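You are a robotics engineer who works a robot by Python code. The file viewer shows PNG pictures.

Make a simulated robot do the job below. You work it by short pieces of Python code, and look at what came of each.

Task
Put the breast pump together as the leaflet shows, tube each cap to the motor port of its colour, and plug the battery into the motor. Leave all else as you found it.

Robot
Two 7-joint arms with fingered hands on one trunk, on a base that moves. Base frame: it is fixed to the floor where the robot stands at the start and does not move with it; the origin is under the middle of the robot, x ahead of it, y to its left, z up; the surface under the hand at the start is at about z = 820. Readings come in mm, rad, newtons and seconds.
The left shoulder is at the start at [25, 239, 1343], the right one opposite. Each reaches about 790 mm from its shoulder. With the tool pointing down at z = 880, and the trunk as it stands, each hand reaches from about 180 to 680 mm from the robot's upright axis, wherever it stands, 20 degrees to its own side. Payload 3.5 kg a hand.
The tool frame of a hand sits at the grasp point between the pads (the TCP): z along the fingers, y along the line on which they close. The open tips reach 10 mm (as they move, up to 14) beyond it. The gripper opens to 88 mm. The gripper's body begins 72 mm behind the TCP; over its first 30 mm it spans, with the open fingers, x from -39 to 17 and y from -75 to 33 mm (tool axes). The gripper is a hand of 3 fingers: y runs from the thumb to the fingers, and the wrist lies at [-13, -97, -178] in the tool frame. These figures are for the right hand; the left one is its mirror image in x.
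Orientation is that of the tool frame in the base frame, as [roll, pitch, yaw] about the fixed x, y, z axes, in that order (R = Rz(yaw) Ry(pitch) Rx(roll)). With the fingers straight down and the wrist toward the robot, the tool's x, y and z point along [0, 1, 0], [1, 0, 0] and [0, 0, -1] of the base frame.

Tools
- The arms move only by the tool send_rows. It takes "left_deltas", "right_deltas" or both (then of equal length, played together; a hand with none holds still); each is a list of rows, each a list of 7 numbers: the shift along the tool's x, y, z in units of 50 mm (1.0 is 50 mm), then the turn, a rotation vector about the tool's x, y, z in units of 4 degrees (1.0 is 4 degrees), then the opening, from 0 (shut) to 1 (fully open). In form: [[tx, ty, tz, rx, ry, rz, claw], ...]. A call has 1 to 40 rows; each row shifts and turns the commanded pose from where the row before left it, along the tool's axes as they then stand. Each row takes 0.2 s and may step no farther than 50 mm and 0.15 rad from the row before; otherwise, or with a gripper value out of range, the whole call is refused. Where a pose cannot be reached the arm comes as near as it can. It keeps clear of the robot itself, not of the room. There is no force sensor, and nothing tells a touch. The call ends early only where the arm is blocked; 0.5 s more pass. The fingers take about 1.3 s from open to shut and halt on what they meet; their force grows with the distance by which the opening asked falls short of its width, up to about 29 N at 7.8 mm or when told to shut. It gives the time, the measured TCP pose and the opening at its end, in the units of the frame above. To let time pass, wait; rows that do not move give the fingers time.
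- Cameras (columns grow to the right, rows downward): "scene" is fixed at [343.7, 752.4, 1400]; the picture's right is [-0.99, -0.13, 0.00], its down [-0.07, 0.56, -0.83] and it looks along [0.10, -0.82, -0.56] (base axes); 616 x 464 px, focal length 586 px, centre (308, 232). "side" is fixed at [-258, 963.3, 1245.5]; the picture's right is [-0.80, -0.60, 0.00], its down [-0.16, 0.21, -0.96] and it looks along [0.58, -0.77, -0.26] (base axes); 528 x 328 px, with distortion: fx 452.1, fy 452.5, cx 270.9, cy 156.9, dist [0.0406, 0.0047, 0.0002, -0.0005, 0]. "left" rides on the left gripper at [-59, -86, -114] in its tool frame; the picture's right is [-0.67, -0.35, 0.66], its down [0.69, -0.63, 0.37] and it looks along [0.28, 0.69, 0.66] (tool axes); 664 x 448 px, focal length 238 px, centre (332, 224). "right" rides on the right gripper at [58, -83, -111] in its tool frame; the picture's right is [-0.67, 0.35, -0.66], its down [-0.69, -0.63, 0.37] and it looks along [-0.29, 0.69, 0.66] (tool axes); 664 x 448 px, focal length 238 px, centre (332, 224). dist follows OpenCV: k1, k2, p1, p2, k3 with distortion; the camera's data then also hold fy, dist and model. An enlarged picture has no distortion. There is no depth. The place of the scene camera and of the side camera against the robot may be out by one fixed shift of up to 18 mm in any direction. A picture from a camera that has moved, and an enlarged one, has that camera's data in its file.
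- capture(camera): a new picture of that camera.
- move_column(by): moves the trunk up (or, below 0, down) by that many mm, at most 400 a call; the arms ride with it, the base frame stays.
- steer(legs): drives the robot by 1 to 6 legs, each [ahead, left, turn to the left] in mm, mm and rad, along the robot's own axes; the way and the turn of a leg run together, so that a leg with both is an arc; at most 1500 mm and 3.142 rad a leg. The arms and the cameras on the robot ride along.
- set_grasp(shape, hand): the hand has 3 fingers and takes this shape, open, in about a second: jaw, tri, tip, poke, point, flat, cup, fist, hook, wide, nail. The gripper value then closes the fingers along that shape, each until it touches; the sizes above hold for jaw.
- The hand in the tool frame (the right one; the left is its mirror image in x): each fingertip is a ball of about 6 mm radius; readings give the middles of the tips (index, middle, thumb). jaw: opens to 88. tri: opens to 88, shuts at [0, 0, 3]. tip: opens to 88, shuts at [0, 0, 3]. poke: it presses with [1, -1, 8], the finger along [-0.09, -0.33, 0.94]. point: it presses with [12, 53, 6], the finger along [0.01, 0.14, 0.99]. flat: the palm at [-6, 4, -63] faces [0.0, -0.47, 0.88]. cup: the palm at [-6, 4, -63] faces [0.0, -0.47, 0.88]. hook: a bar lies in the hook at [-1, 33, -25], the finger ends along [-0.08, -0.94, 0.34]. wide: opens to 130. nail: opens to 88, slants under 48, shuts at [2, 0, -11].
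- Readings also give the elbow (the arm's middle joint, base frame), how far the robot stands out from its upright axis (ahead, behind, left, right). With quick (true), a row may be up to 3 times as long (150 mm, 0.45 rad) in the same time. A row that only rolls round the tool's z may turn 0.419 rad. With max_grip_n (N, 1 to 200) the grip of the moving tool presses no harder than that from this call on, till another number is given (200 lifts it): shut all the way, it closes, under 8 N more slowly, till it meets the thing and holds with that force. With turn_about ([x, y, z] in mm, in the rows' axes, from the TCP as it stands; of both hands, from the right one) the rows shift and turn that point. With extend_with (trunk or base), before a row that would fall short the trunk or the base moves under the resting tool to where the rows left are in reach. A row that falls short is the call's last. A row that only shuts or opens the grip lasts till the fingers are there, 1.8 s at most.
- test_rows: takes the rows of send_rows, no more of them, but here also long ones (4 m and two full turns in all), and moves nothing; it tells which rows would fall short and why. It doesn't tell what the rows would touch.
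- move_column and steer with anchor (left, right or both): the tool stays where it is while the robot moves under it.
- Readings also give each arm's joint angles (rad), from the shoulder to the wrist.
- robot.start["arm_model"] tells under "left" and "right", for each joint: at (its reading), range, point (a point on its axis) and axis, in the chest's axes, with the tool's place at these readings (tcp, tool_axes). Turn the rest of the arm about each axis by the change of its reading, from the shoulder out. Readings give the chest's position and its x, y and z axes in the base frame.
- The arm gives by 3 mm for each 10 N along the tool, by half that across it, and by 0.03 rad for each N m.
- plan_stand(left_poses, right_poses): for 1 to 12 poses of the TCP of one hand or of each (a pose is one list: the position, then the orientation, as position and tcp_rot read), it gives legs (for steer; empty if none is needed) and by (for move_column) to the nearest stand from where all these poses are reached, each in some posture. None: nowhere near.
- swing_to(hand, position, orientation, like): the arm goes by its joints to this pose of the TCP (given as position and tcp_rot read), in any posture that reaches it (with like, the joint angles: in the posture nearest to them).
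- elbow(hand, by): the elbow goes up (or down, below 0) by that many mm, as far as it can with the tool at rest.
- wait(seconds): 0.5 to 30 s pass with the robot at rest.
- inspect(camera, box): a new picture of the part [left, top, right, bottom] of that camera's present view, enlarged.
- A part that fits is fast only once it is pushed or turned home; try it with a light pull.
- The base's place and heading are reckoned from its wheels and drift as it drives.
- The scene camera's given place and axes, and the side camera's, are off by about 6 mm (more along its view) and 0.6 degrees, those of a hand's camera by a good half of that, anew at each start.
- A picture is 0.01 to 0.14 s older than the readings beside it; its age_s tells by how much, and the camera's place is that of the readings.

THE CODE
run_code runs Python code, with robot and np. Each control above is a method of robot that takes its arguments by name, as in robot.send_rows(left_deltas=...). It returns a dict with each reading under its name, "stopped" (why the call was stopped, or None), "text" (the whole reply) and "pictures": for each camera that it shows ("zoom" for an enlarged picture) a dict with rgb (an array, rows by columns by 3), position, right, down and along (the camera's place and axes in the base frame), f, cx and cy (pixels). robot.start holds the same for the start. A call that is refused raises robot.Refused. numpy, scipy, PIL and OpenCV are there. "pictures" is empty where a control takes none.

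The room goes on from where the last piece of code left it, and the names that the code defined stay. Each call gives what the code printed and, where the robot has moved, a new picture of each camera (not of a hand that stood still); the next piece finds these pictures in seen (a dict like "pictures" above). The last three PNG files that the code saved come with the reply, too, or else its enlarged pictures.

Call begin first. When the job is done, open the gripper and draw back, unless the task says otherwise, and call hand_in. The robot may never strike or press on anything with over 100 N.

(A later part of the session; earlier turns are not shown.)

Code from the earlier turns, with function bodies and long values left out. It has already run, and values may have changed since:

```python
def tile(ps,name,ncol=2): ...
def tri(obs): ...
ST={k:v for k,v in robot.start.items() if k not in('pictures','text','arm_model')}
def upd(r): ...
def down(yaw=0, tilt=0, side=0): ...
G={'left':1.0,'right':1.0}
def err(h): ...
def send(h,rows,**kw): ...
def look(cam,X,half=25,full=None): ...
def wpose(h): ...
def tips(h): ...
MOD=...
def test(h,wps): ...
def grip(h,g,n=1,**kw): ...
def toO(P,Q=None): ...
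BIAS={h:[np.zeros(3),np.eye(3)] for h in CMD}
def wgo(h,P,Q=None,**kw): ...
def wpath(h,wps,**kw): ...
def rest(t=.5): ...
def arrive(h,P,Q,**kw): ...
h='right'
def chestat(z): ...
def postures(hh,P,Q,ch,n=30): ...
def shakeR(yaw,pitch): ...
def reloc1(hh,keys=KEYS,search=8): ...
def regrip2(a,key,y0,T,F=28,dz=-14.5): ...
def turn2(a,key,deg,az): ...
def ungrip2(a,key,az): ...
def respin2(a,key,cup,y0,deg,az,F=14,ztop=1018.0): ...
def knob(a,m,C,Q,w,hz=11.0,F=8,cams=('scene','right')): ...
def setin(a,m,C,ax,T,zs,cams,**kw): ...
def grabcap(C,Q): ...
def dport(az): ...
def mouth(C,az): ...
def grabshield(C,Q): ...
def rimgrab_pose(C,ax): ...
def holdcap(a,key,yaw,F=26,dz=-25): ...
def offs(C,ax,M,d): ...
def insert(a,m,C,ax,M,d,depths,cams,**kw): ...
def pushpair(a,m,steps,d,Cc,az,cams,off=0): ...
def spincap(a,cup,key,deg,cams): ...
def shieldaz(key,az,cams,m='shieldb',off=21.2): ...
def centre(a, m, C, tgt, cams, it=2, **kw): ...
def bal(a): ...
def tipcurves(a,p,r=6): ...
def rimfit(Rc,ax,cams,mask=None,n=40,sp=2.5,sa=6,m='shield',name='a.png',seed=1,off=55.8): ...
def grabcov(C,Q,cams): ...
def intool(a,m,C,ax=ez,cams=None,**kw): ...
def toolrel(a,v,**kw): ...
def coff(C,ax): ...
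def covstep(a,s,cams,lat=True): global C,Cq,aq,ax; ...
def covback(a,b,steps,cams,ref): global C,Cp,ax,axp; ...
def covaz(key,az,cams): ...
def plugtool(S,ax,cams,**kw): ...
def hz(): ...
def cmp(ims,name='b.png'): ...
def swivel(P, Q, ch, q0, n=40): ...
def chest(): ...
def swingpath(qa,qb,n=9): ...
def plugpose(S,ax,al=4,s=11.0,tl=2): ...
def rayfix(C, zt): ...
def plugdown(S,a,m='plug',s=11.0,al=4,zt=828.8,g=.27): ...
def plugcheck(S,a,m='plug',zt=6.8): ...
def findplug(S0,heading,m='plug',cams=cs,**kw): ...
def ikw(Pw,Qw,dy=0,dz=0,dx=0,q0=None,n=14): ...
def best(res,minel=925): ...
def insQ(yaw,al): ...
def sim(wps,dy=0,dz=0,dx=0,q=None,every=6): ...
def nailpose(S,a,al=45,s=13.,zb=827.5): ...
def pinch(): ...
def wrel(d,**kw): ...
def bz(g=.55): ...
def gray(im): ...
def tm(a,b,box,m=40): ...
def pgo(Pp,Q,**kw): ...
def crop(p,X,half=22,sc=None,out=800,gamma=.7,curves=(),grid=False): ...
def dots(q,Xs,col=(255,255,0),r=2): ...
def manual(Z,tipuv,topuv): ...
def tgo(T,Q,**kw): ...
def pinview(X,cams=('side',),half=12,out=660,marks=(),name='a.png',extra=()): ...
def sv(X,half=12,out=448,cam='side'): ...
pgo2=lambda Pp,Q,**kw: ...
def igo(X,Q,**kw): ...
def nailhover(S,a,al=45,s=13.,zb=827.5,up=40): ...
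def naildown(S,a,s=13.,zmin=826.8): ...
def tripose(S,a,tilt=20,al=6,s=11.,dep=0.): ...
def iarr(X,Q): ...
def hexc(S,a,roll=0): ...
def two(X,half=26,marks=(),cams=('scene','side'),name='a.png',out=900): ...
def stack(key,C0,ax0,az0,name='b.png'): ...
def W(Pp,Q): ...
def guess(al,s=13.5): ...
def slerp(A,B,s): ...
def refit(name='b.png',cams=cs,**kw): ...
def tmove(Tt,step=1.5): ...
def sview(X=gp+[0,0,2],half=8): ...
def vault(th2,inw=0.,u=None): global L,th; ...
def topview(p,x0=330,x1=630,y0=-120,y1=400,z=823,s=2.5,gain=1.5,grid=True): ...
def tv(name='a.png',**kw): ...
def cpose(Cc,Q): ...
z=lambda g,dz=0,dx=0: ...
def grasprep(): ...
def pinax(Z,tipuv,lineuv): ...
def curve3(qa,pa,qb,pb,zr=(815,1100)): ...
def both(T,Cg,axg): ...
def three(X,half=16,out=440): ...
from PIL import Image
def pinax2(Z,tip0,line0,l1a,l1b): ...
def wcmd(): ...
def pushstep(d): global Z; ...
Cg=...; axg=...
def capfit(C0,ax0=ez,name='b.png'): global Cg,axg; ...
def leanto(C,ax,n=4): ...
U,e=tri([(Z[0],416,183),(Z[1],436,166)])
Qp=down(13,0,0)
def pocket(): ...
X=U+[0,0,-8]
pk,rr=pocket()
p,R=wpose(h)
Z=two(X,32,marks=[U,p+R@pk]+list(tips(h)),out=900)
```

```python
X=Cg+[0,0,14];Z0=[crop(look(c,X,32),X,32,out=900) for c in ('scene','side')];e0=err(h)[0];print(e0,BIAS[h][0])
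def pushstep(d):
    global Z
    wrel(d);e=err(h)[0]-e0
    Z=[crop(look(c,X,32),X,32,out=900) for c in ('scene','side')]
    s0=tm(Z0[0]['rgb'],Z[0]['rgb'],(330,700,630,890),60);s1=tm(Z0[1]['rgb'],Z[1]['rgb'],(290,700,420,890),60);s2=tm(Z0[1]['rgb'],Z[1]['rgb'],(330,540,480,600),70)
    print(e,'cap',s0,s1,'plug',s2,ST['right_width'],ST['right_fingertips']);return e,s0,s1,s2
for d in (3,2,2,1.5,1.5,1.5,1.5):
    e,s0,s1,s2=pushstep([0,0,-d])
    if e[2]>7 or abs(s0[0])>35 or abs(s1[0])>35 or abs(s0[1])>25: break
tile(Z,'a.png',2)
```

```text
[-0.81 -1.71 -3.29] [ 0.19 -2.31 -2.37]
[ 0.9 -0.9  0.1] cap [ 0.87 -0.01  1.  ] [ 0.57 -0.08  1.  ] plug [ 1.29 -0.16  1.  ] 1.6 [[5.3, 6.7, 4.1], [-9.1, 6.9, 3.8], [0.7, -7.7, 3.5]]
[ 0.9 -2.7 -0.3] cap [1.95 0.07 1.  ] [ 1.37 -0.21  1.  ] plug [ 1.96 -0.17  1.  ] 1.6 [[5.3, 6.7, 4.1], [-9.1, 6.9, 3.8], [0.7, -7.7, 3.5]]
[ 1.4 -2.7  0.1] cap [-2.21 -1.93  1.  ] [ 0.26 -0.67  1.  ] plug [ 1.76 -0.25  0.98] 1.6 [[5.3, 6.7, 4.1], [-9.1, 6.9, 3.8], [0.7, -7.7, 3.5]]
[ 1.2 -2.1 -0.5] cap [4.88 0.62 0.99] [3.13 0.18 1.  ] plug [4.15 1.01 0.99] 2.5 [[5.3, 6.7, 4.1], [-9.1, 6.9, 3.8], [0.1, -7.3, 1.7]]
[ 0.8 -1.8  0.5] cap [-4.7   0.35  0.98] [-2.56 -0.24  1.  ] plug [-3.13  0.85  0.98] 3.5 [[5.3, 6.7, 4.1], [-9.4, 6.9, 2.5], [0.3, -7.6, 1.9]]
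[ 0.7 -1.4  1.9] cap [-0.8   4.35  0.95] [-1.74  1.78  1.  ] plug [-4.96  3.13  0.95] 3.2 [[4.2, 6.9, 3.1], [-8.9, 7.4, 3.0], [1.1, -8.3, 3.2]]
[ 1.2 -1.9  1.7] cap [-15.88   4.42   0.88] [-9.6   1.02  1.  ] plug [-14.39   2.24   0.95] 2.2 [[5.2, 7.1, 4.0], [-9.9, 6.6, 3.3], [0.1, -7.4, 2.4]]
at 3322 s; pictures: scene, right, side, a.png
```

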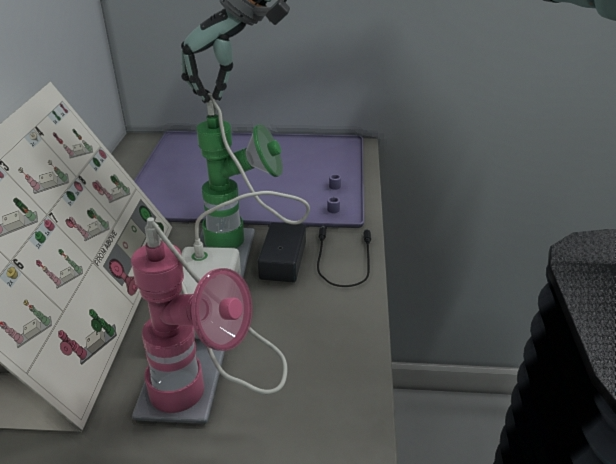

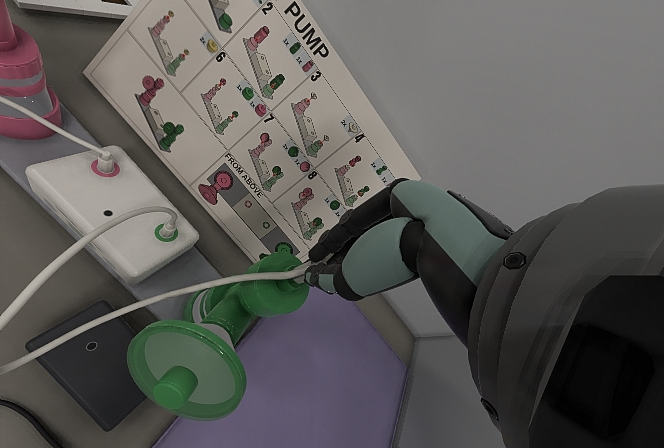

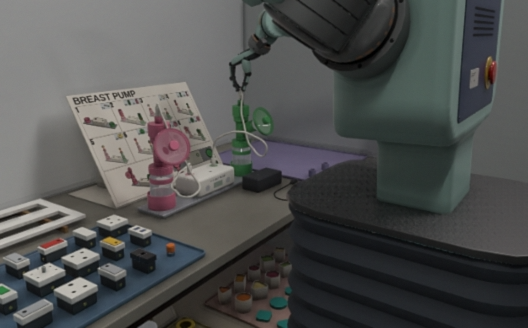

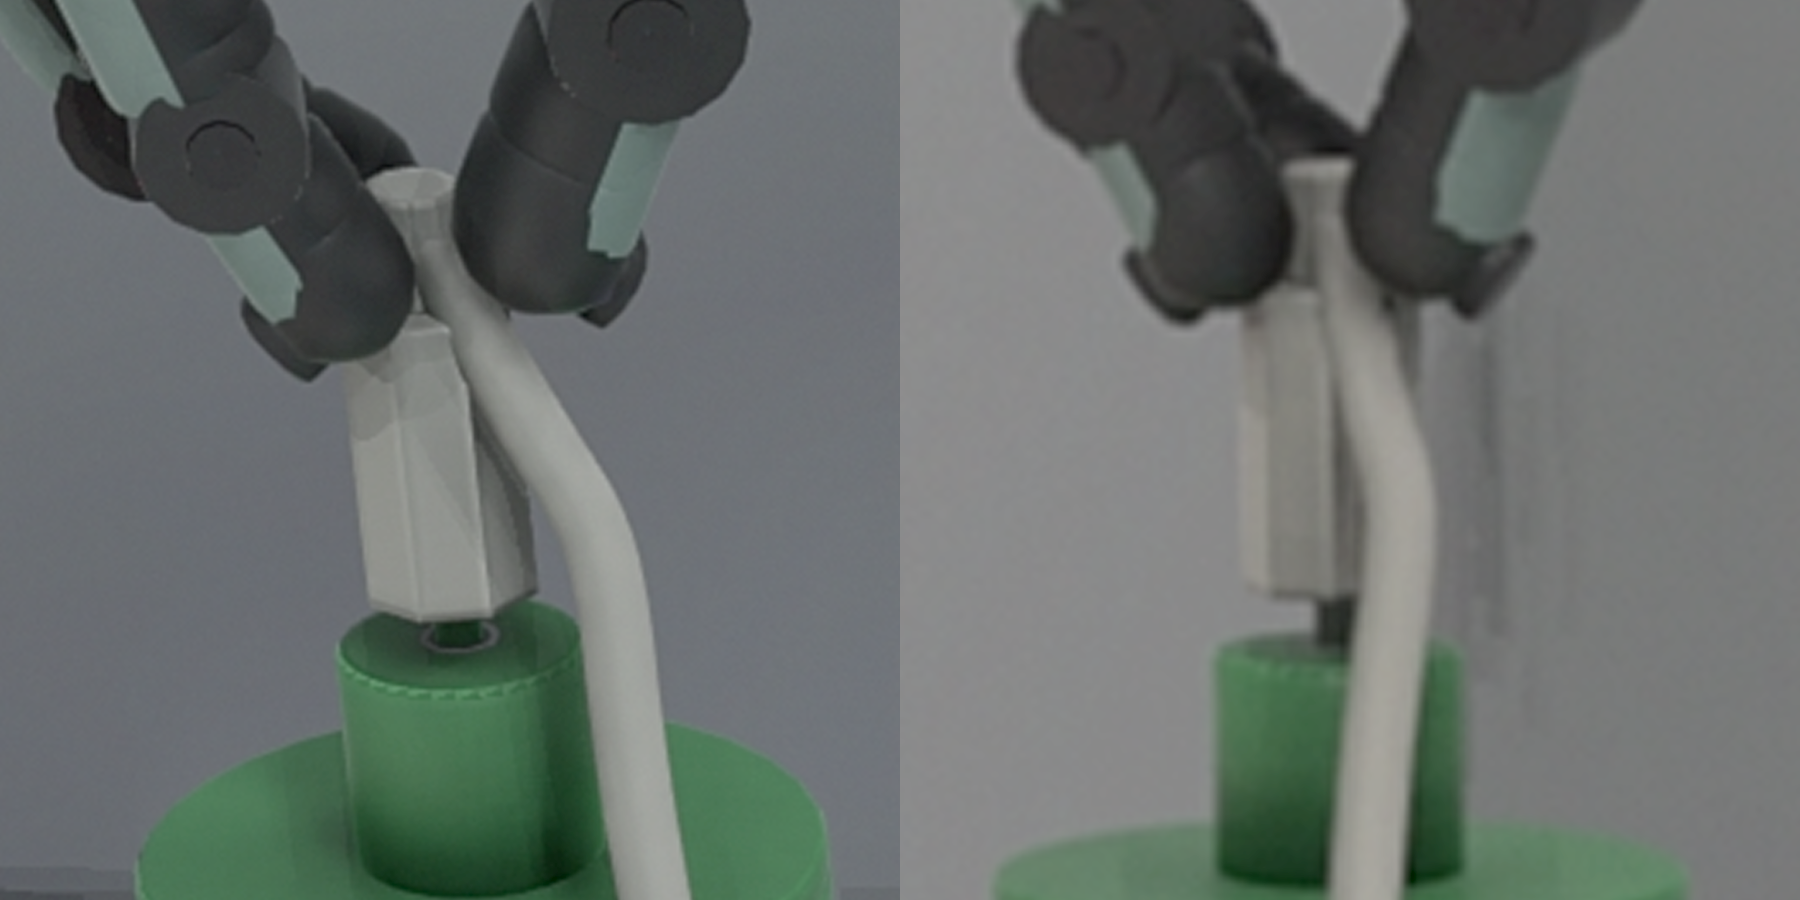

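```python
for i in range(9):
    e,s0,s1,s2=pushstep([0,0,-1.3])
    if e[2]>8 or abs(s1[0])>40 or abs(s1[1])>20 or s2[1]>47: break
tile(Z,'a.png',2)
```

```text
[ 1.9 -1.6  2.8] cap [-36.49   3.49   0.78] [-17.29 -37.61   0.91] plug [-23.14   3.45   0.88] 3.3 [[4.9, 7.2, 3.5], [-9.2, 7.4, 4.0], [0.1, -7.4, 2.4]]
at 3323 s; pictures: scene, side, a.png
```

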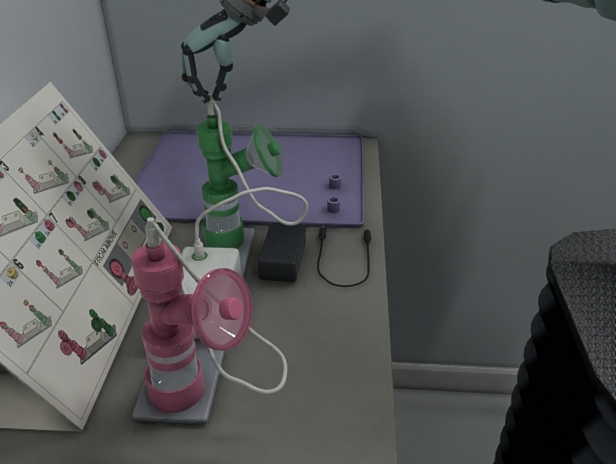

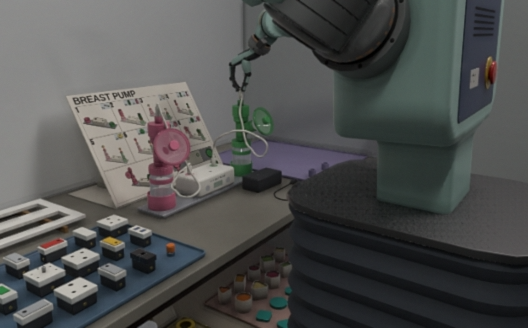

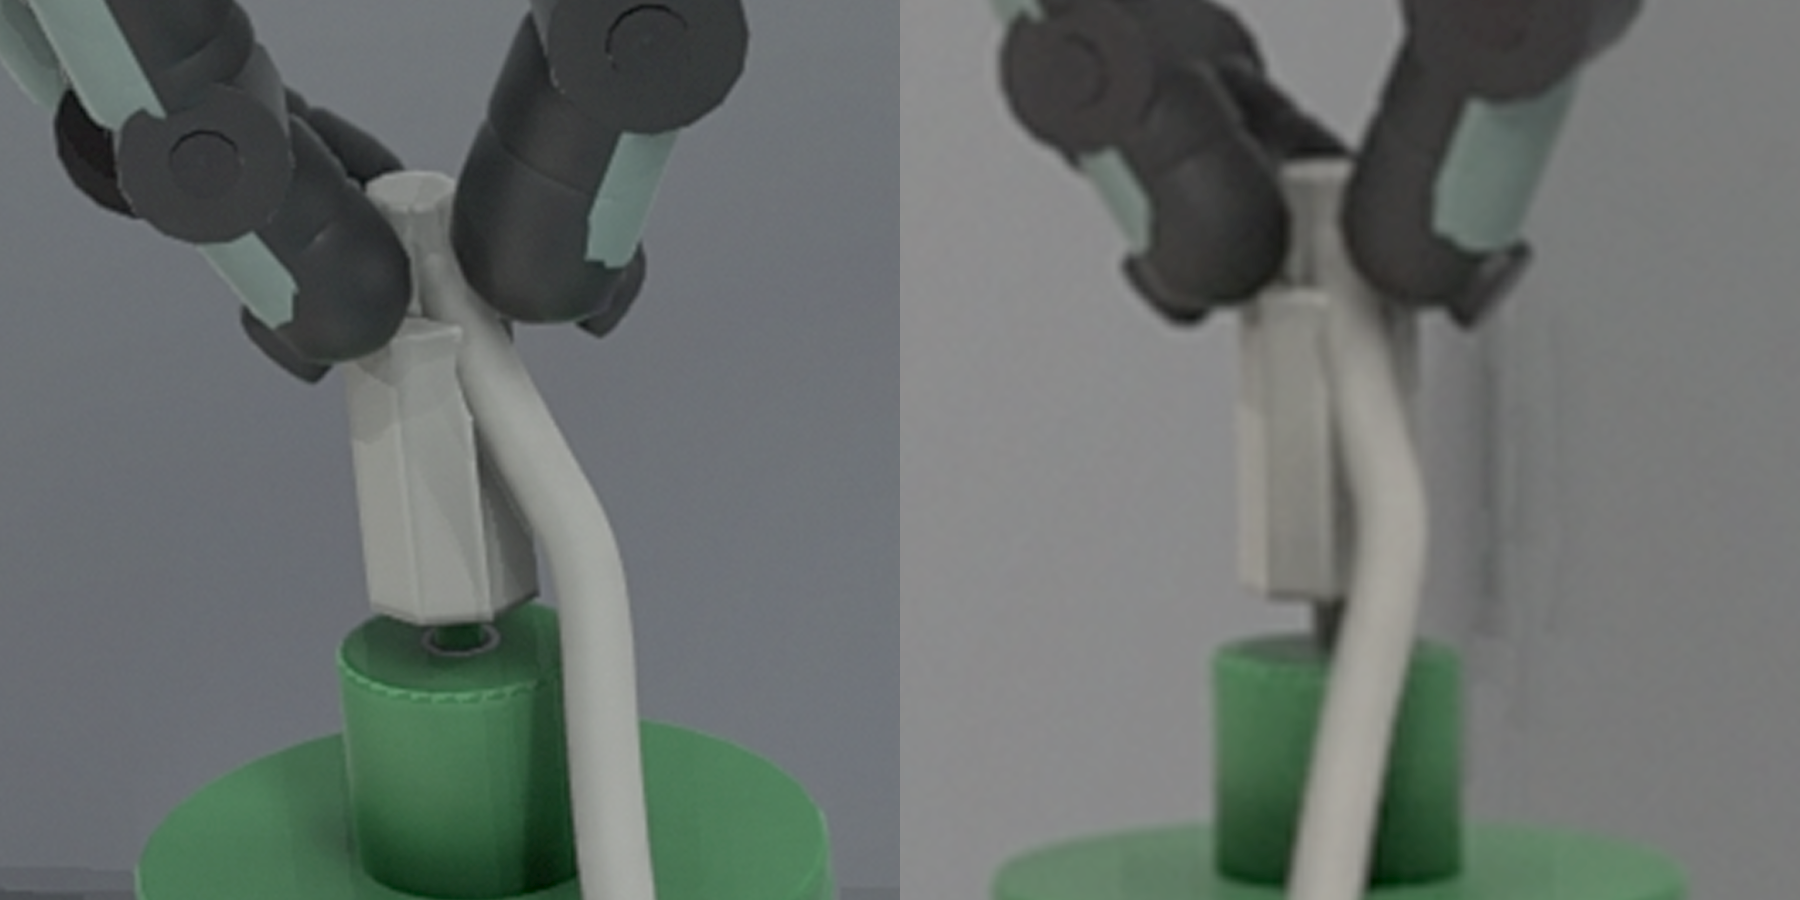

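```python
Z0=Z
def pushstep(d):
    global Z
    wrel(d);e=err(h)[0]-e0
    Z=[crop(look(c,X,32),X,32,out=900) for c in ('scene','side')]
    s0=tm(Z0[0]['rgb'],Z[0]['rgb'],(120,740,340,890),60);s1=tm(Z0[1]['rgb'],Z[1]['rgb'],(80,810,310,895),60);s2=tm(Z0[0]['rgb'],Z[0]['rgb'],(350,480,440,615),70)
    print(e,'cap',s0,s1,'plug',s2,ST['right_width'],ST['right_fingertips']);return e,s0,s1,s2
for i in range(8):
    e,s0,s1,s2=pushstep([0,0,-1.3])
    if e[2]>8 or abs(s0[0])>40 or abs(s1[0])>40 or s2[1]>42: break
tile(Z,'a.png',2)
```

```text
[ 1.1 -0.4  4.1] cap [ 9.72 -2.2   0.99] [ 9.98 -1.5   0.99] plug [14.64 -1.83  0.99] 1.8 [[4.9, 7.4, 3.7], [-9.0, 6.6, 2.4], [-0.2, -8.0, 3.0]]
[1.1 0.3 4.2] cap [-2.42  1.1   0.99] [-2.38  1.28  0.99] plug [0.76 2.92 0.98] 2.8 [[5.0, 7.2, 3.4], [-10.2, 7.3, 3.2], [0.0, -7.8, 1.0]]
[ 0.  -0.6  6.1] cap [0.42 0.81 0.99] [-0.14  1.29  1.  ] plug [6.09 3.84 0.97] 2.6 [[5.0, 7.2, 3.4], [-8.9, 7.1, 3.3], [-0.2, -8.1, 3.4]]
[ 2.1 -2.1  3.1] cap [-0.39  0.32  0.99] [0.94 0.79 0.99] plug [4.99 6.22 0.93] 5.4 [[5.1, 6.8, 2.9], [-8.9, 7.1, 3.3], [0.1, -8.3, 1.9]]
[ 2.1 -0.6  3.9] cap [3.57 0.22 0.98] [ 1.08 -0.13  0.99] plug [0.18 4.87 0.88] 4.4 [[5.1, 6.8, 2.9], [-10.0, 6.5, 3.1], [0.2, -7.1, 2.4]]
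[ 0.6 -1.1  6. ] cap [ 0.11 -0.1   0.98] [0.98 0.08 1.  ] plug [ 6.16 56.93  0.88] 3.8 [[5.1, 6.8, 2.9], [-9.9, 7.5, 3.1], [0.4, -7.1, 1.4]]
at 3330 s; pictures: scene, right, side, a.png
```

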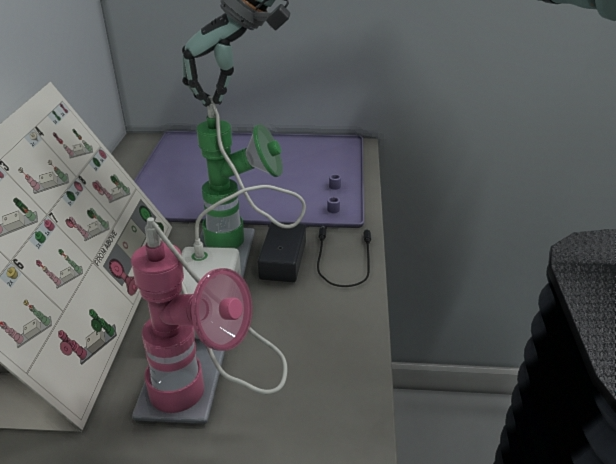

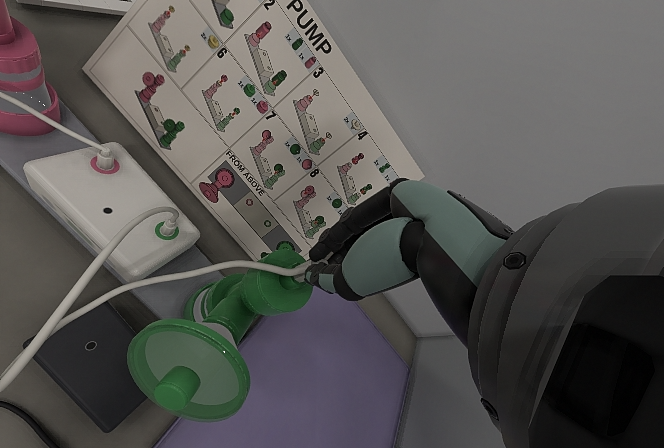

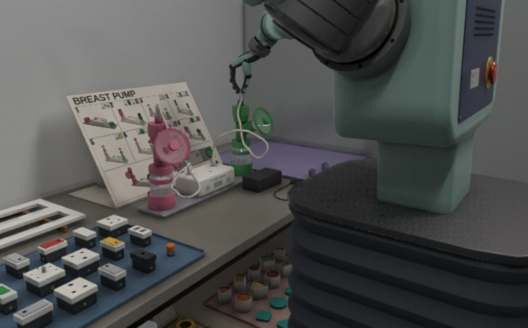

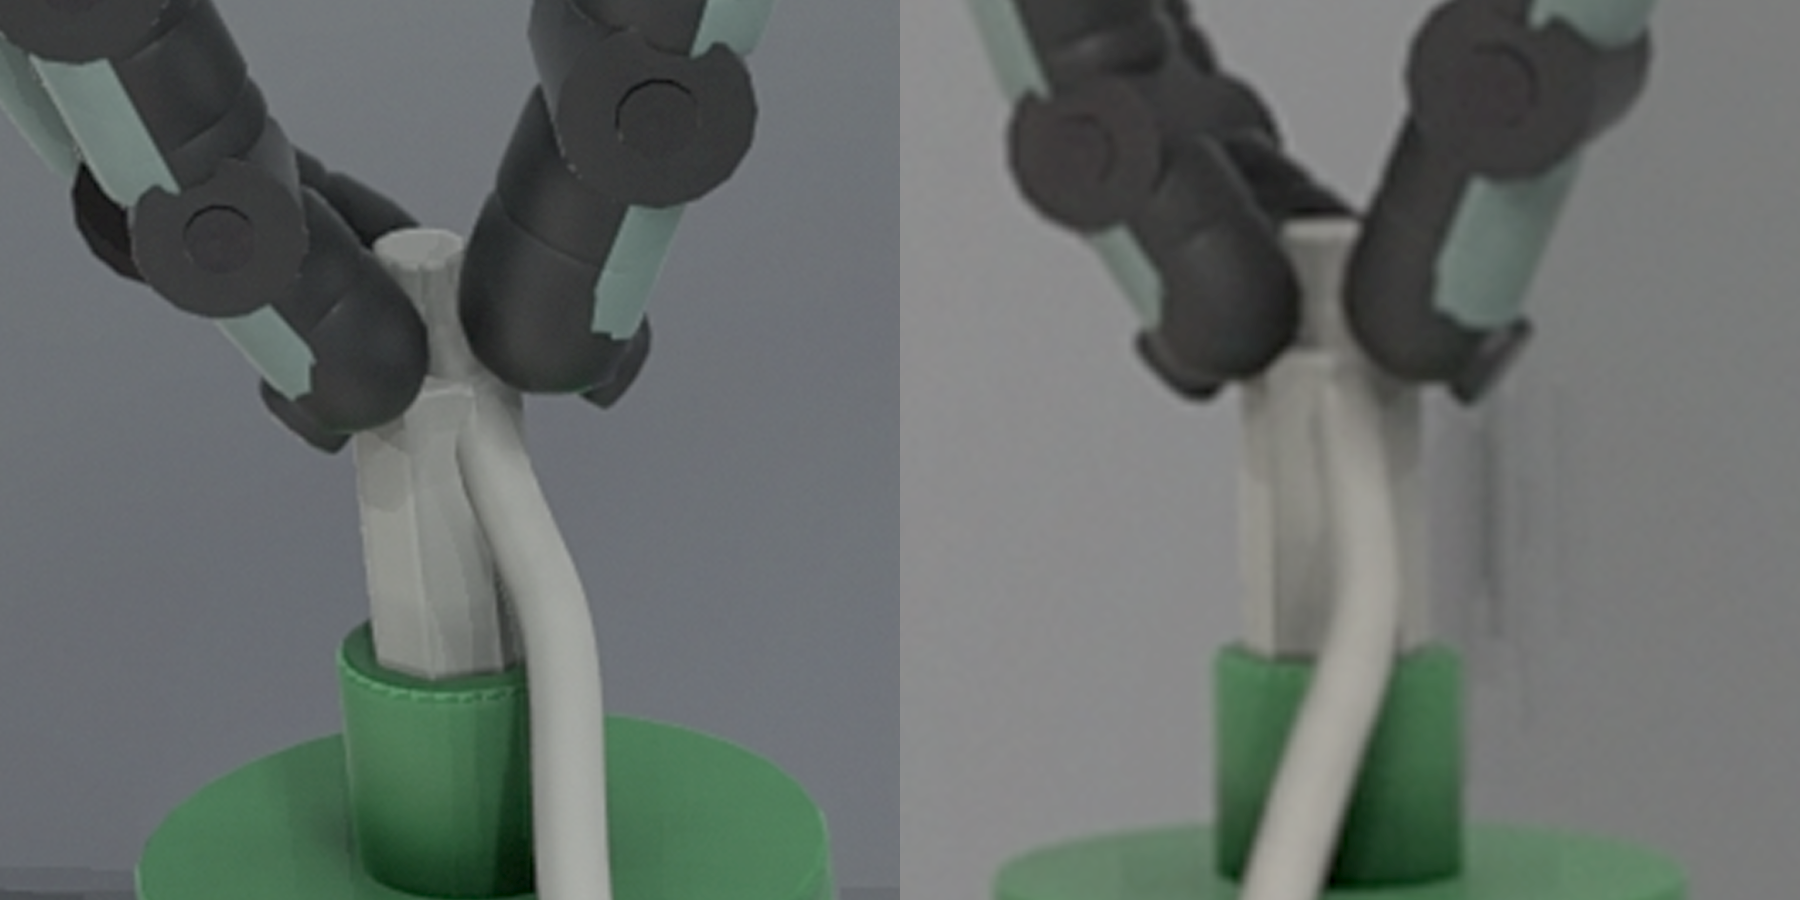

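```python
for i in range(6): wrel([0,0,1.8])
print(err(h)[0]-e0)
send(h,[[0,0,0,0,0,0,float(g)] for g in np.linspace(.06,.16,5)]);G[h]=.16
for i in range(3): wrel([0,0,4])
wrel([0,0,25],step=8);upd(robot.wait(seconds=2))
Cg,axg,azg=stack('g',Cg,axg,3)
X=Cg+[0,0,14];Z=two(X,32,marks=[Cg],out=900)
```

```text
[ 1.1 -1.9  0.5]
cap score 172/373 C [ 587.43  -11.73 1052.56] ax [-1.69  0.66 88.19]
cov score 156/303 C [ 494.78  -18.97 1004.2 ] ax [-65.76  -3.96  23.88]
az 4.1 base [593.97 -14.29 830.67]
  along -52.4 lateral [0.3  0.02 0.65] angle 0.8
at 3347 s; pictures: scene, right, side, b.png, c.png, a.png
```

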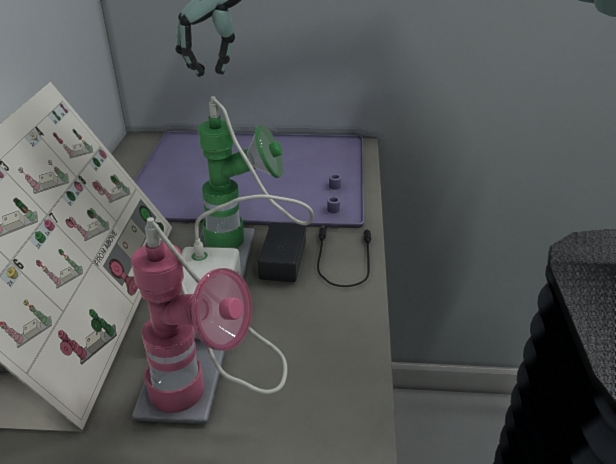

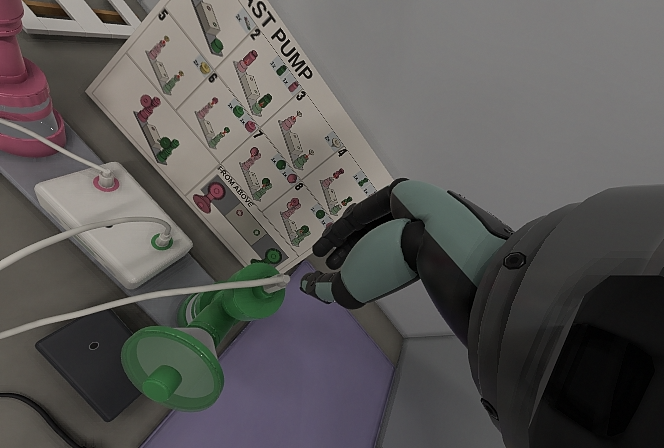

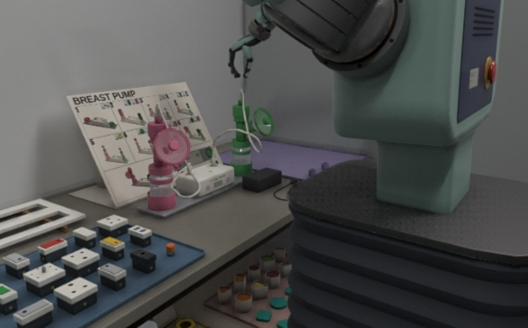

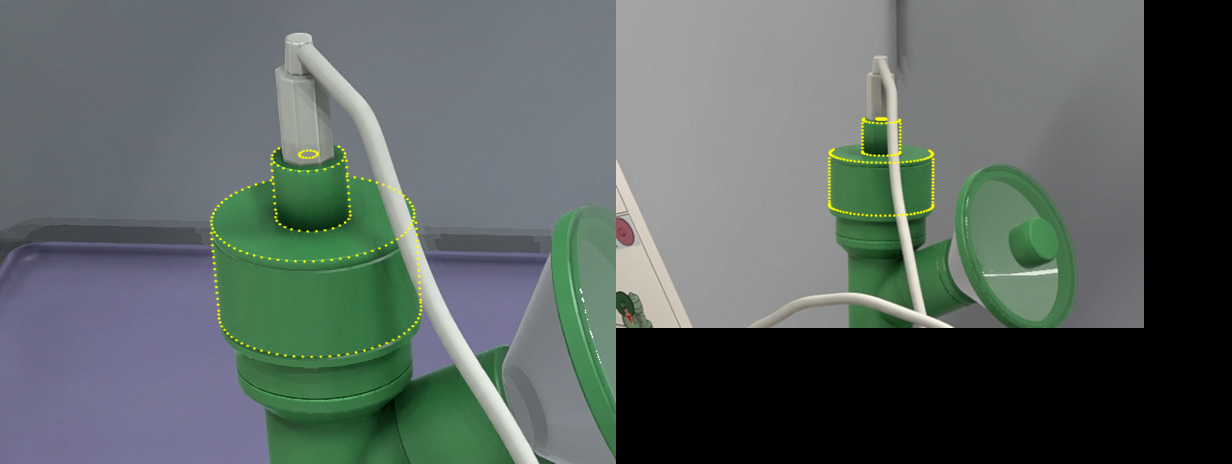

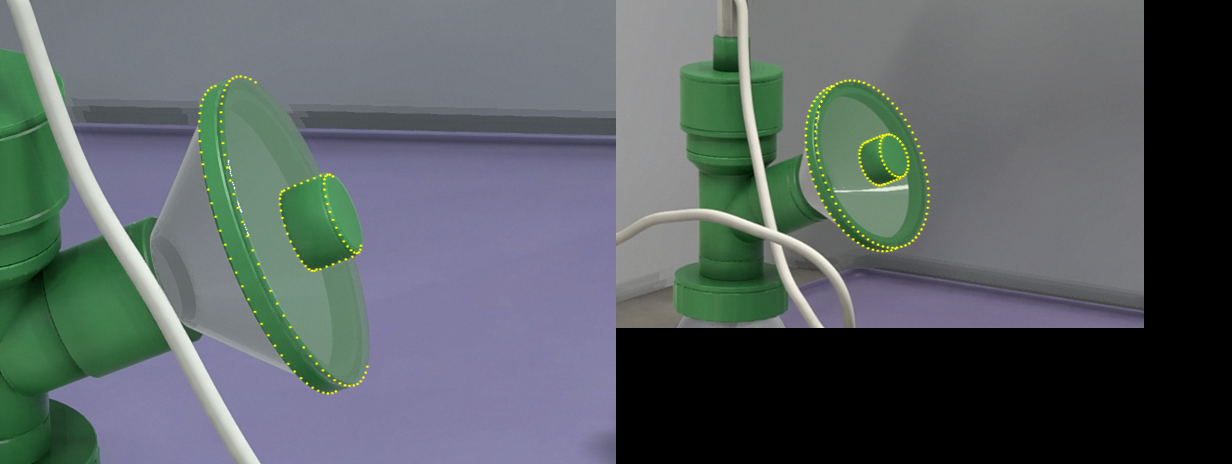

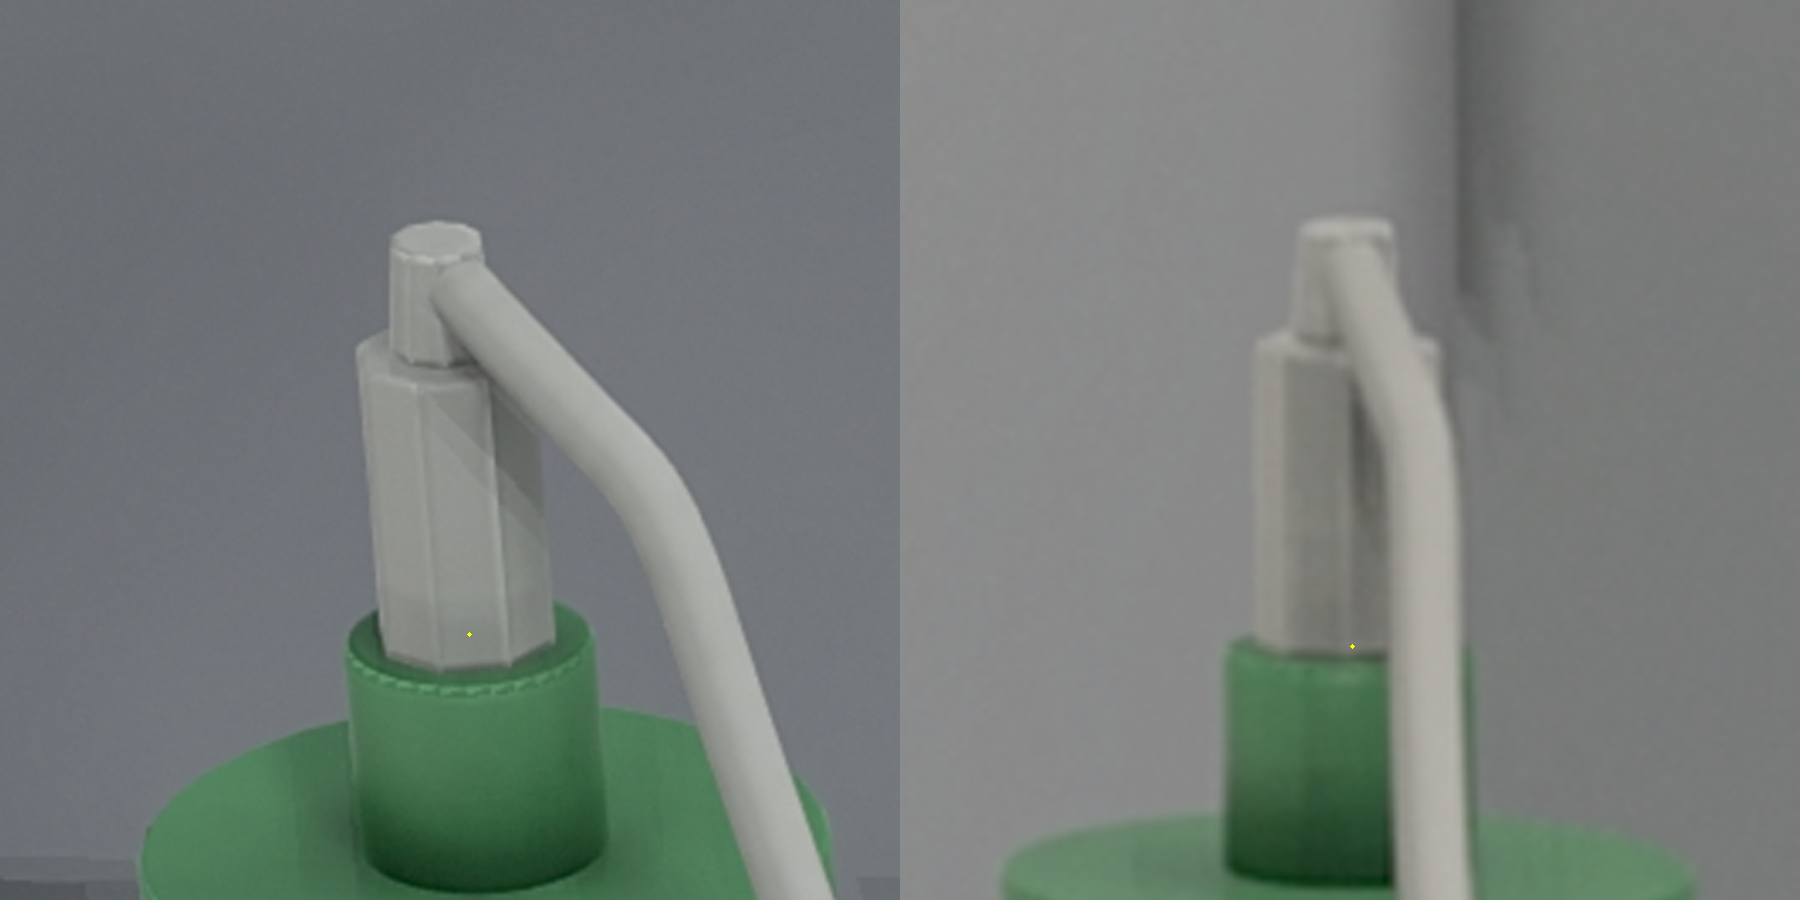

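```python
print(MOD['plug'])
X=np.array([510,120,950.]);Z=two(X,190,out=950)
```

```text
{'prof': [(-29.5, 3.3), (-22.1, 4.0), (-22, 6.2), (0, 6.2), (0.1, 1.7), (12.3, 1.7), (13.6, 0.6)], 'circ': [(0.15, 6.15), (-22, 5.9), (-29.4, 3.3)], 'sil': [(-21, 6.3, -1, 6.3), (1, 1.65, 12, 1.65), (-28.5, 3.4, -23, 3.95)]}
at 3347 s; pictures: a.png
```

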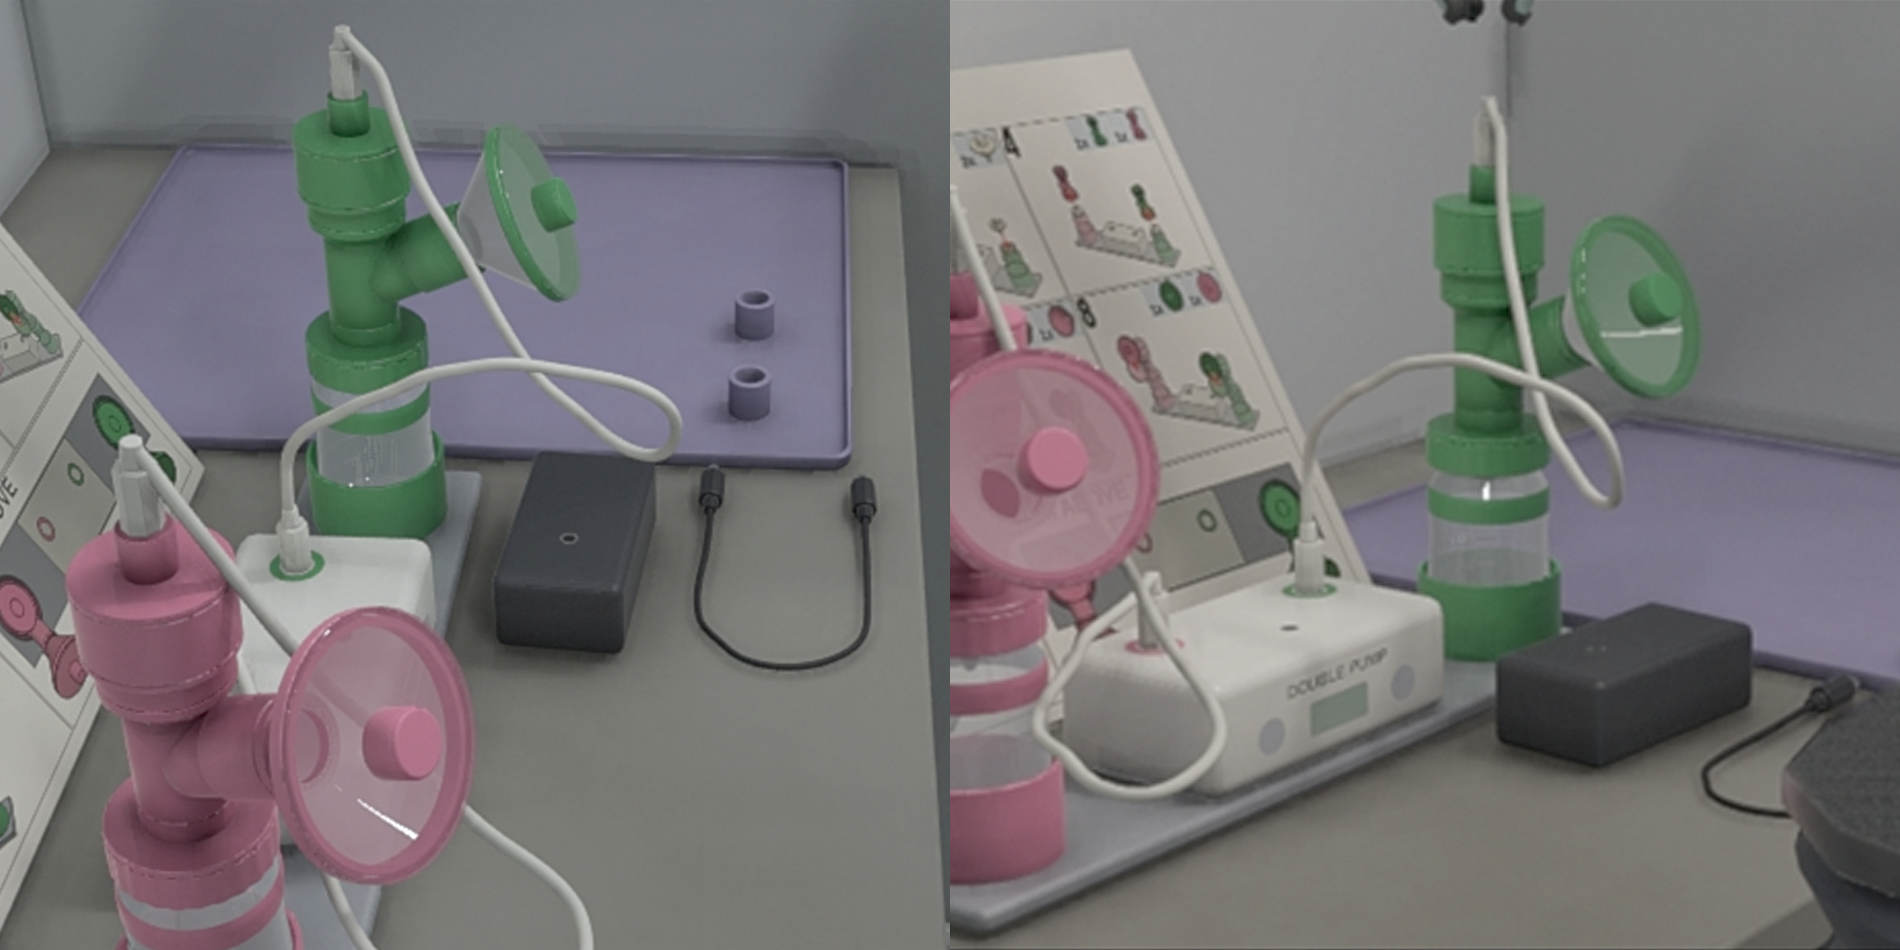

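```python
pa1=[(289,505),(292,445),(330,412),(410,383),(480,367),(540,368),(620,382),(665,405)]
pb1=[(357,520),(362,430),(400,388),(450,362),(500,358),(560,374),(620,395),(655,430),(667,480)]
g1=curve3(Z[0],pa1,Z[1],pb1,zr=(890,1000))
pa2=[(677,432),(660,455),(625,448),(560,398),(510,340),(460,255),(410,160),(378,70)]
pb2=[(667,480),(660,502),(640,492),(600,440),(578,370),(560,280),(551,200),(548,130),(540,100)]
g2=curve3(Z[0],pa2,Z[1],pb2,zr=(900,1090))
Z1=two(np.array([434,-68,826.]),24,out=700,name='a.png');Z2=two(np.array([357,-72,826.]),24,out=700,name='b.png')
```

```text
[597.6  97.8 912.5] 1.2
[591.8 100.2 945. ] 0.9
[571.2 107.8 967.5] 0.8
[534.5 115.8 988.8] 1.1
[506.4 114.  997. ] 0.3
[483.8 108.3 994.8] 0.2
[452.1 109.7 991.5] 0.3
[436.3  96.6 974. ] 0.2
[424.5 151.8 997.5] 0.3
[435.1 121.1 966.2] 0.1
[454.7  84.4 944. ] 1.9
[483.2  73.9 959.8] 0.2
[507.2  55.1 975. ] 0.3
[ 529.9   40.1 1005.8] 0.1
[ 553.6   19.6 1038.2] 0.7
[ 568.     5.1 1071.5] 0.2
at 3347 s; pictures: a.png, b.png
```

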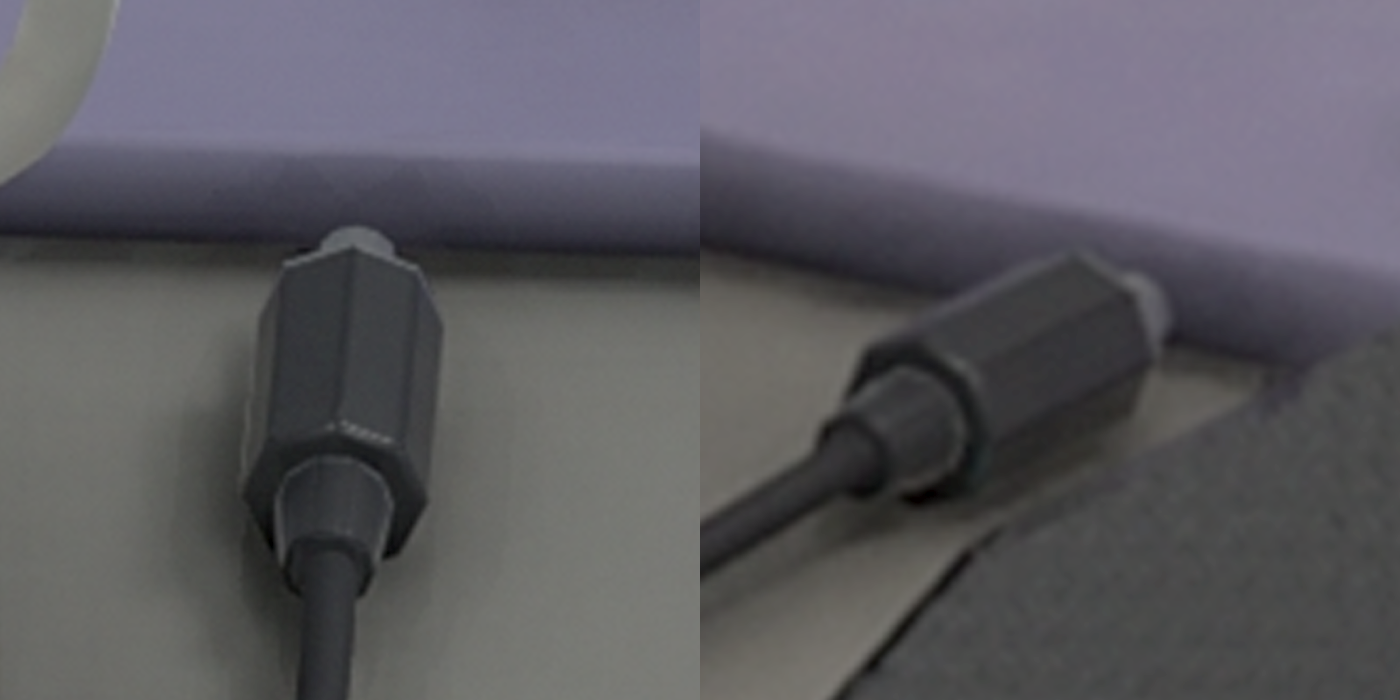

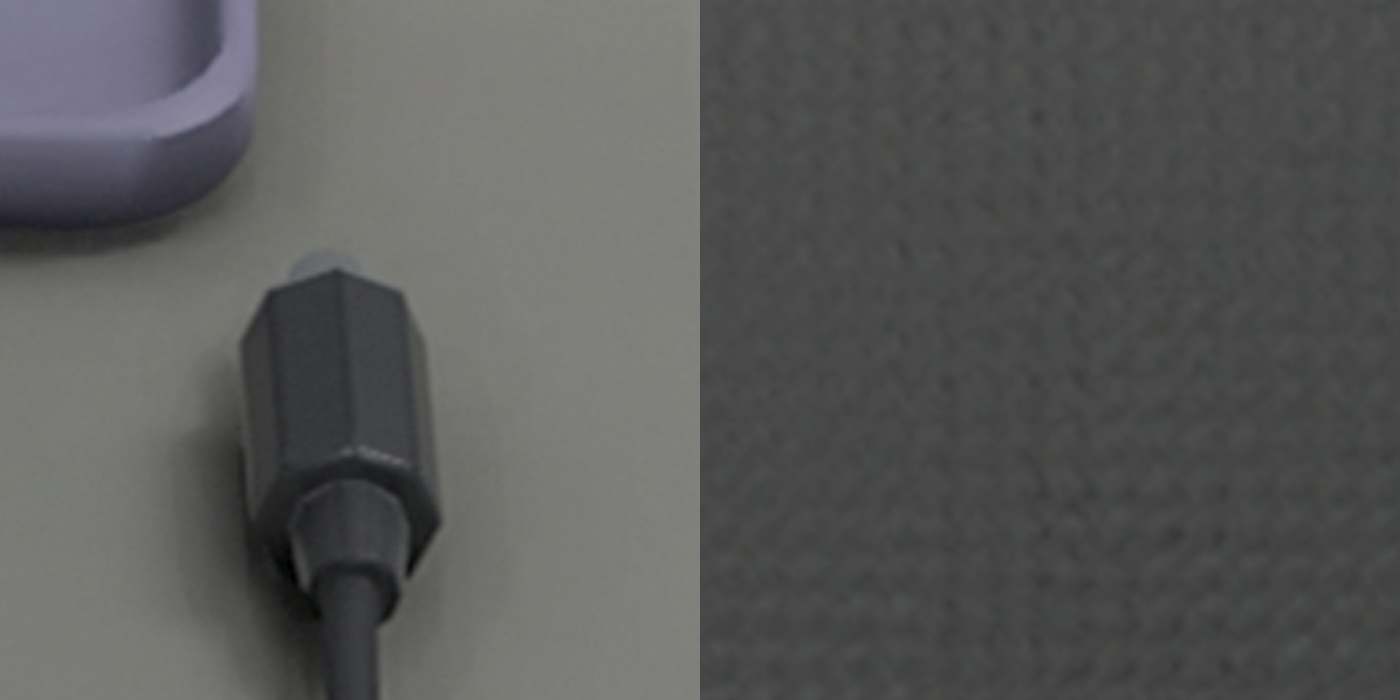

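```python
p,R=wpose(h);Q0=down(0,0,0)
wps=[(np.array([500,-70,1130.]),Q0),(np.array([425,-80,1090.]),Q0),(np.array([425,-80,960.]),Q0),(np.array([434,-68,880.]),Q0),(np.array([434,-68,815.]),Q0)]
print(test(h,[toO(*w) for w in wps]));sim(wps)
```

```text
every row is in reach
  P [500.0, -70.0, 1130.0] q [1.06, 1.57, -0.91, 1.87, 1.65, -1.25, 1.07] el [154.0, -225.0, 1303.0] minmargin 0.64 minel 1270
  P [425.0, -80.0, 1090.0] q [0.87, 1.82, -0.93, 2.16, 1.48, -0.99, 1.16] el [90.0, -238.0, 1333.0] minmargin 0.36 minel 1307
  P [425.0, -80.0, 960.0] q [0.65, 1.6, -1.04, 2.06, 0.98, -0.84, 1.35] el [118.0, -241.0, 1265.0] minmargin 0.36 minel 1265
  P [434.0, -68.0, 880.0] q [0.56, 1.38, -1.07, 1.9, 0.75, -0.82, 1.41] el [137.0, -229.0, 1200.0] minmargin 0.47 minel 1200
  P [434.0, -68.0, 815.0] q [0.49, 1.23, -1.08, 1.72, 0.59, -0.73, 1.41] el [141.0, -214.0, 1154.0] minmargin 0.65 minel 1154
at 3347 s; pictures: scene, side
```

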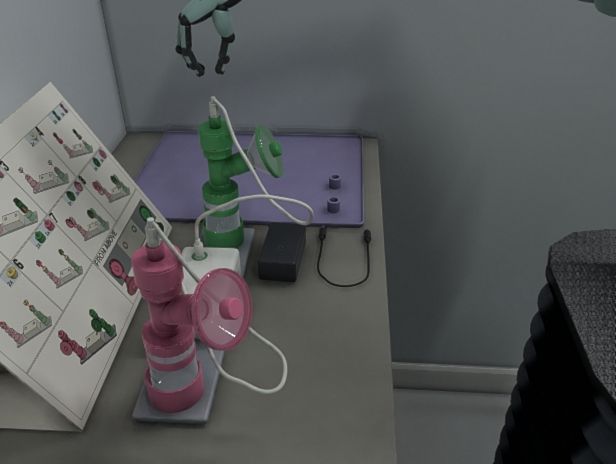

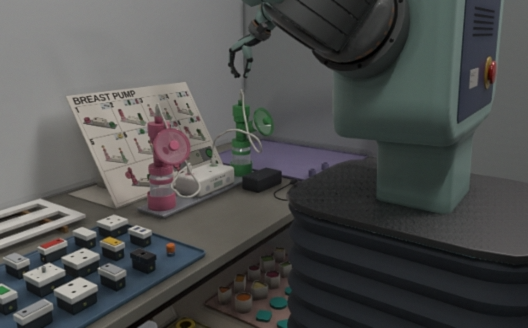

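```python
wpath(h,wps[:3],step=15,astep=3,quiet=True)
upd(robot.set_grasp(shape='nail',hand=h));G[h]=1.0;grip(h,.30,2,max_grip_n=6)
wgo(h,np.array([425,-100,850.]),Q0,step=10,quiet=True);rest()
K1=np.array([434,-68,826.]);K2=np.array([357,-72,826.])
Z=[crop(look('right',X,26),X,26,out=900,gamma=.5) for X in (K1,K2)];tile(Z,'a.png',2)
```

```text
right width 26.6 [[1.2, 18.5, -11.3], [-6.9, -2.6, -39.1], [0.3, -19.1, -11.5]]
at 3358 s; pictures: scene, right, side, a.png
```

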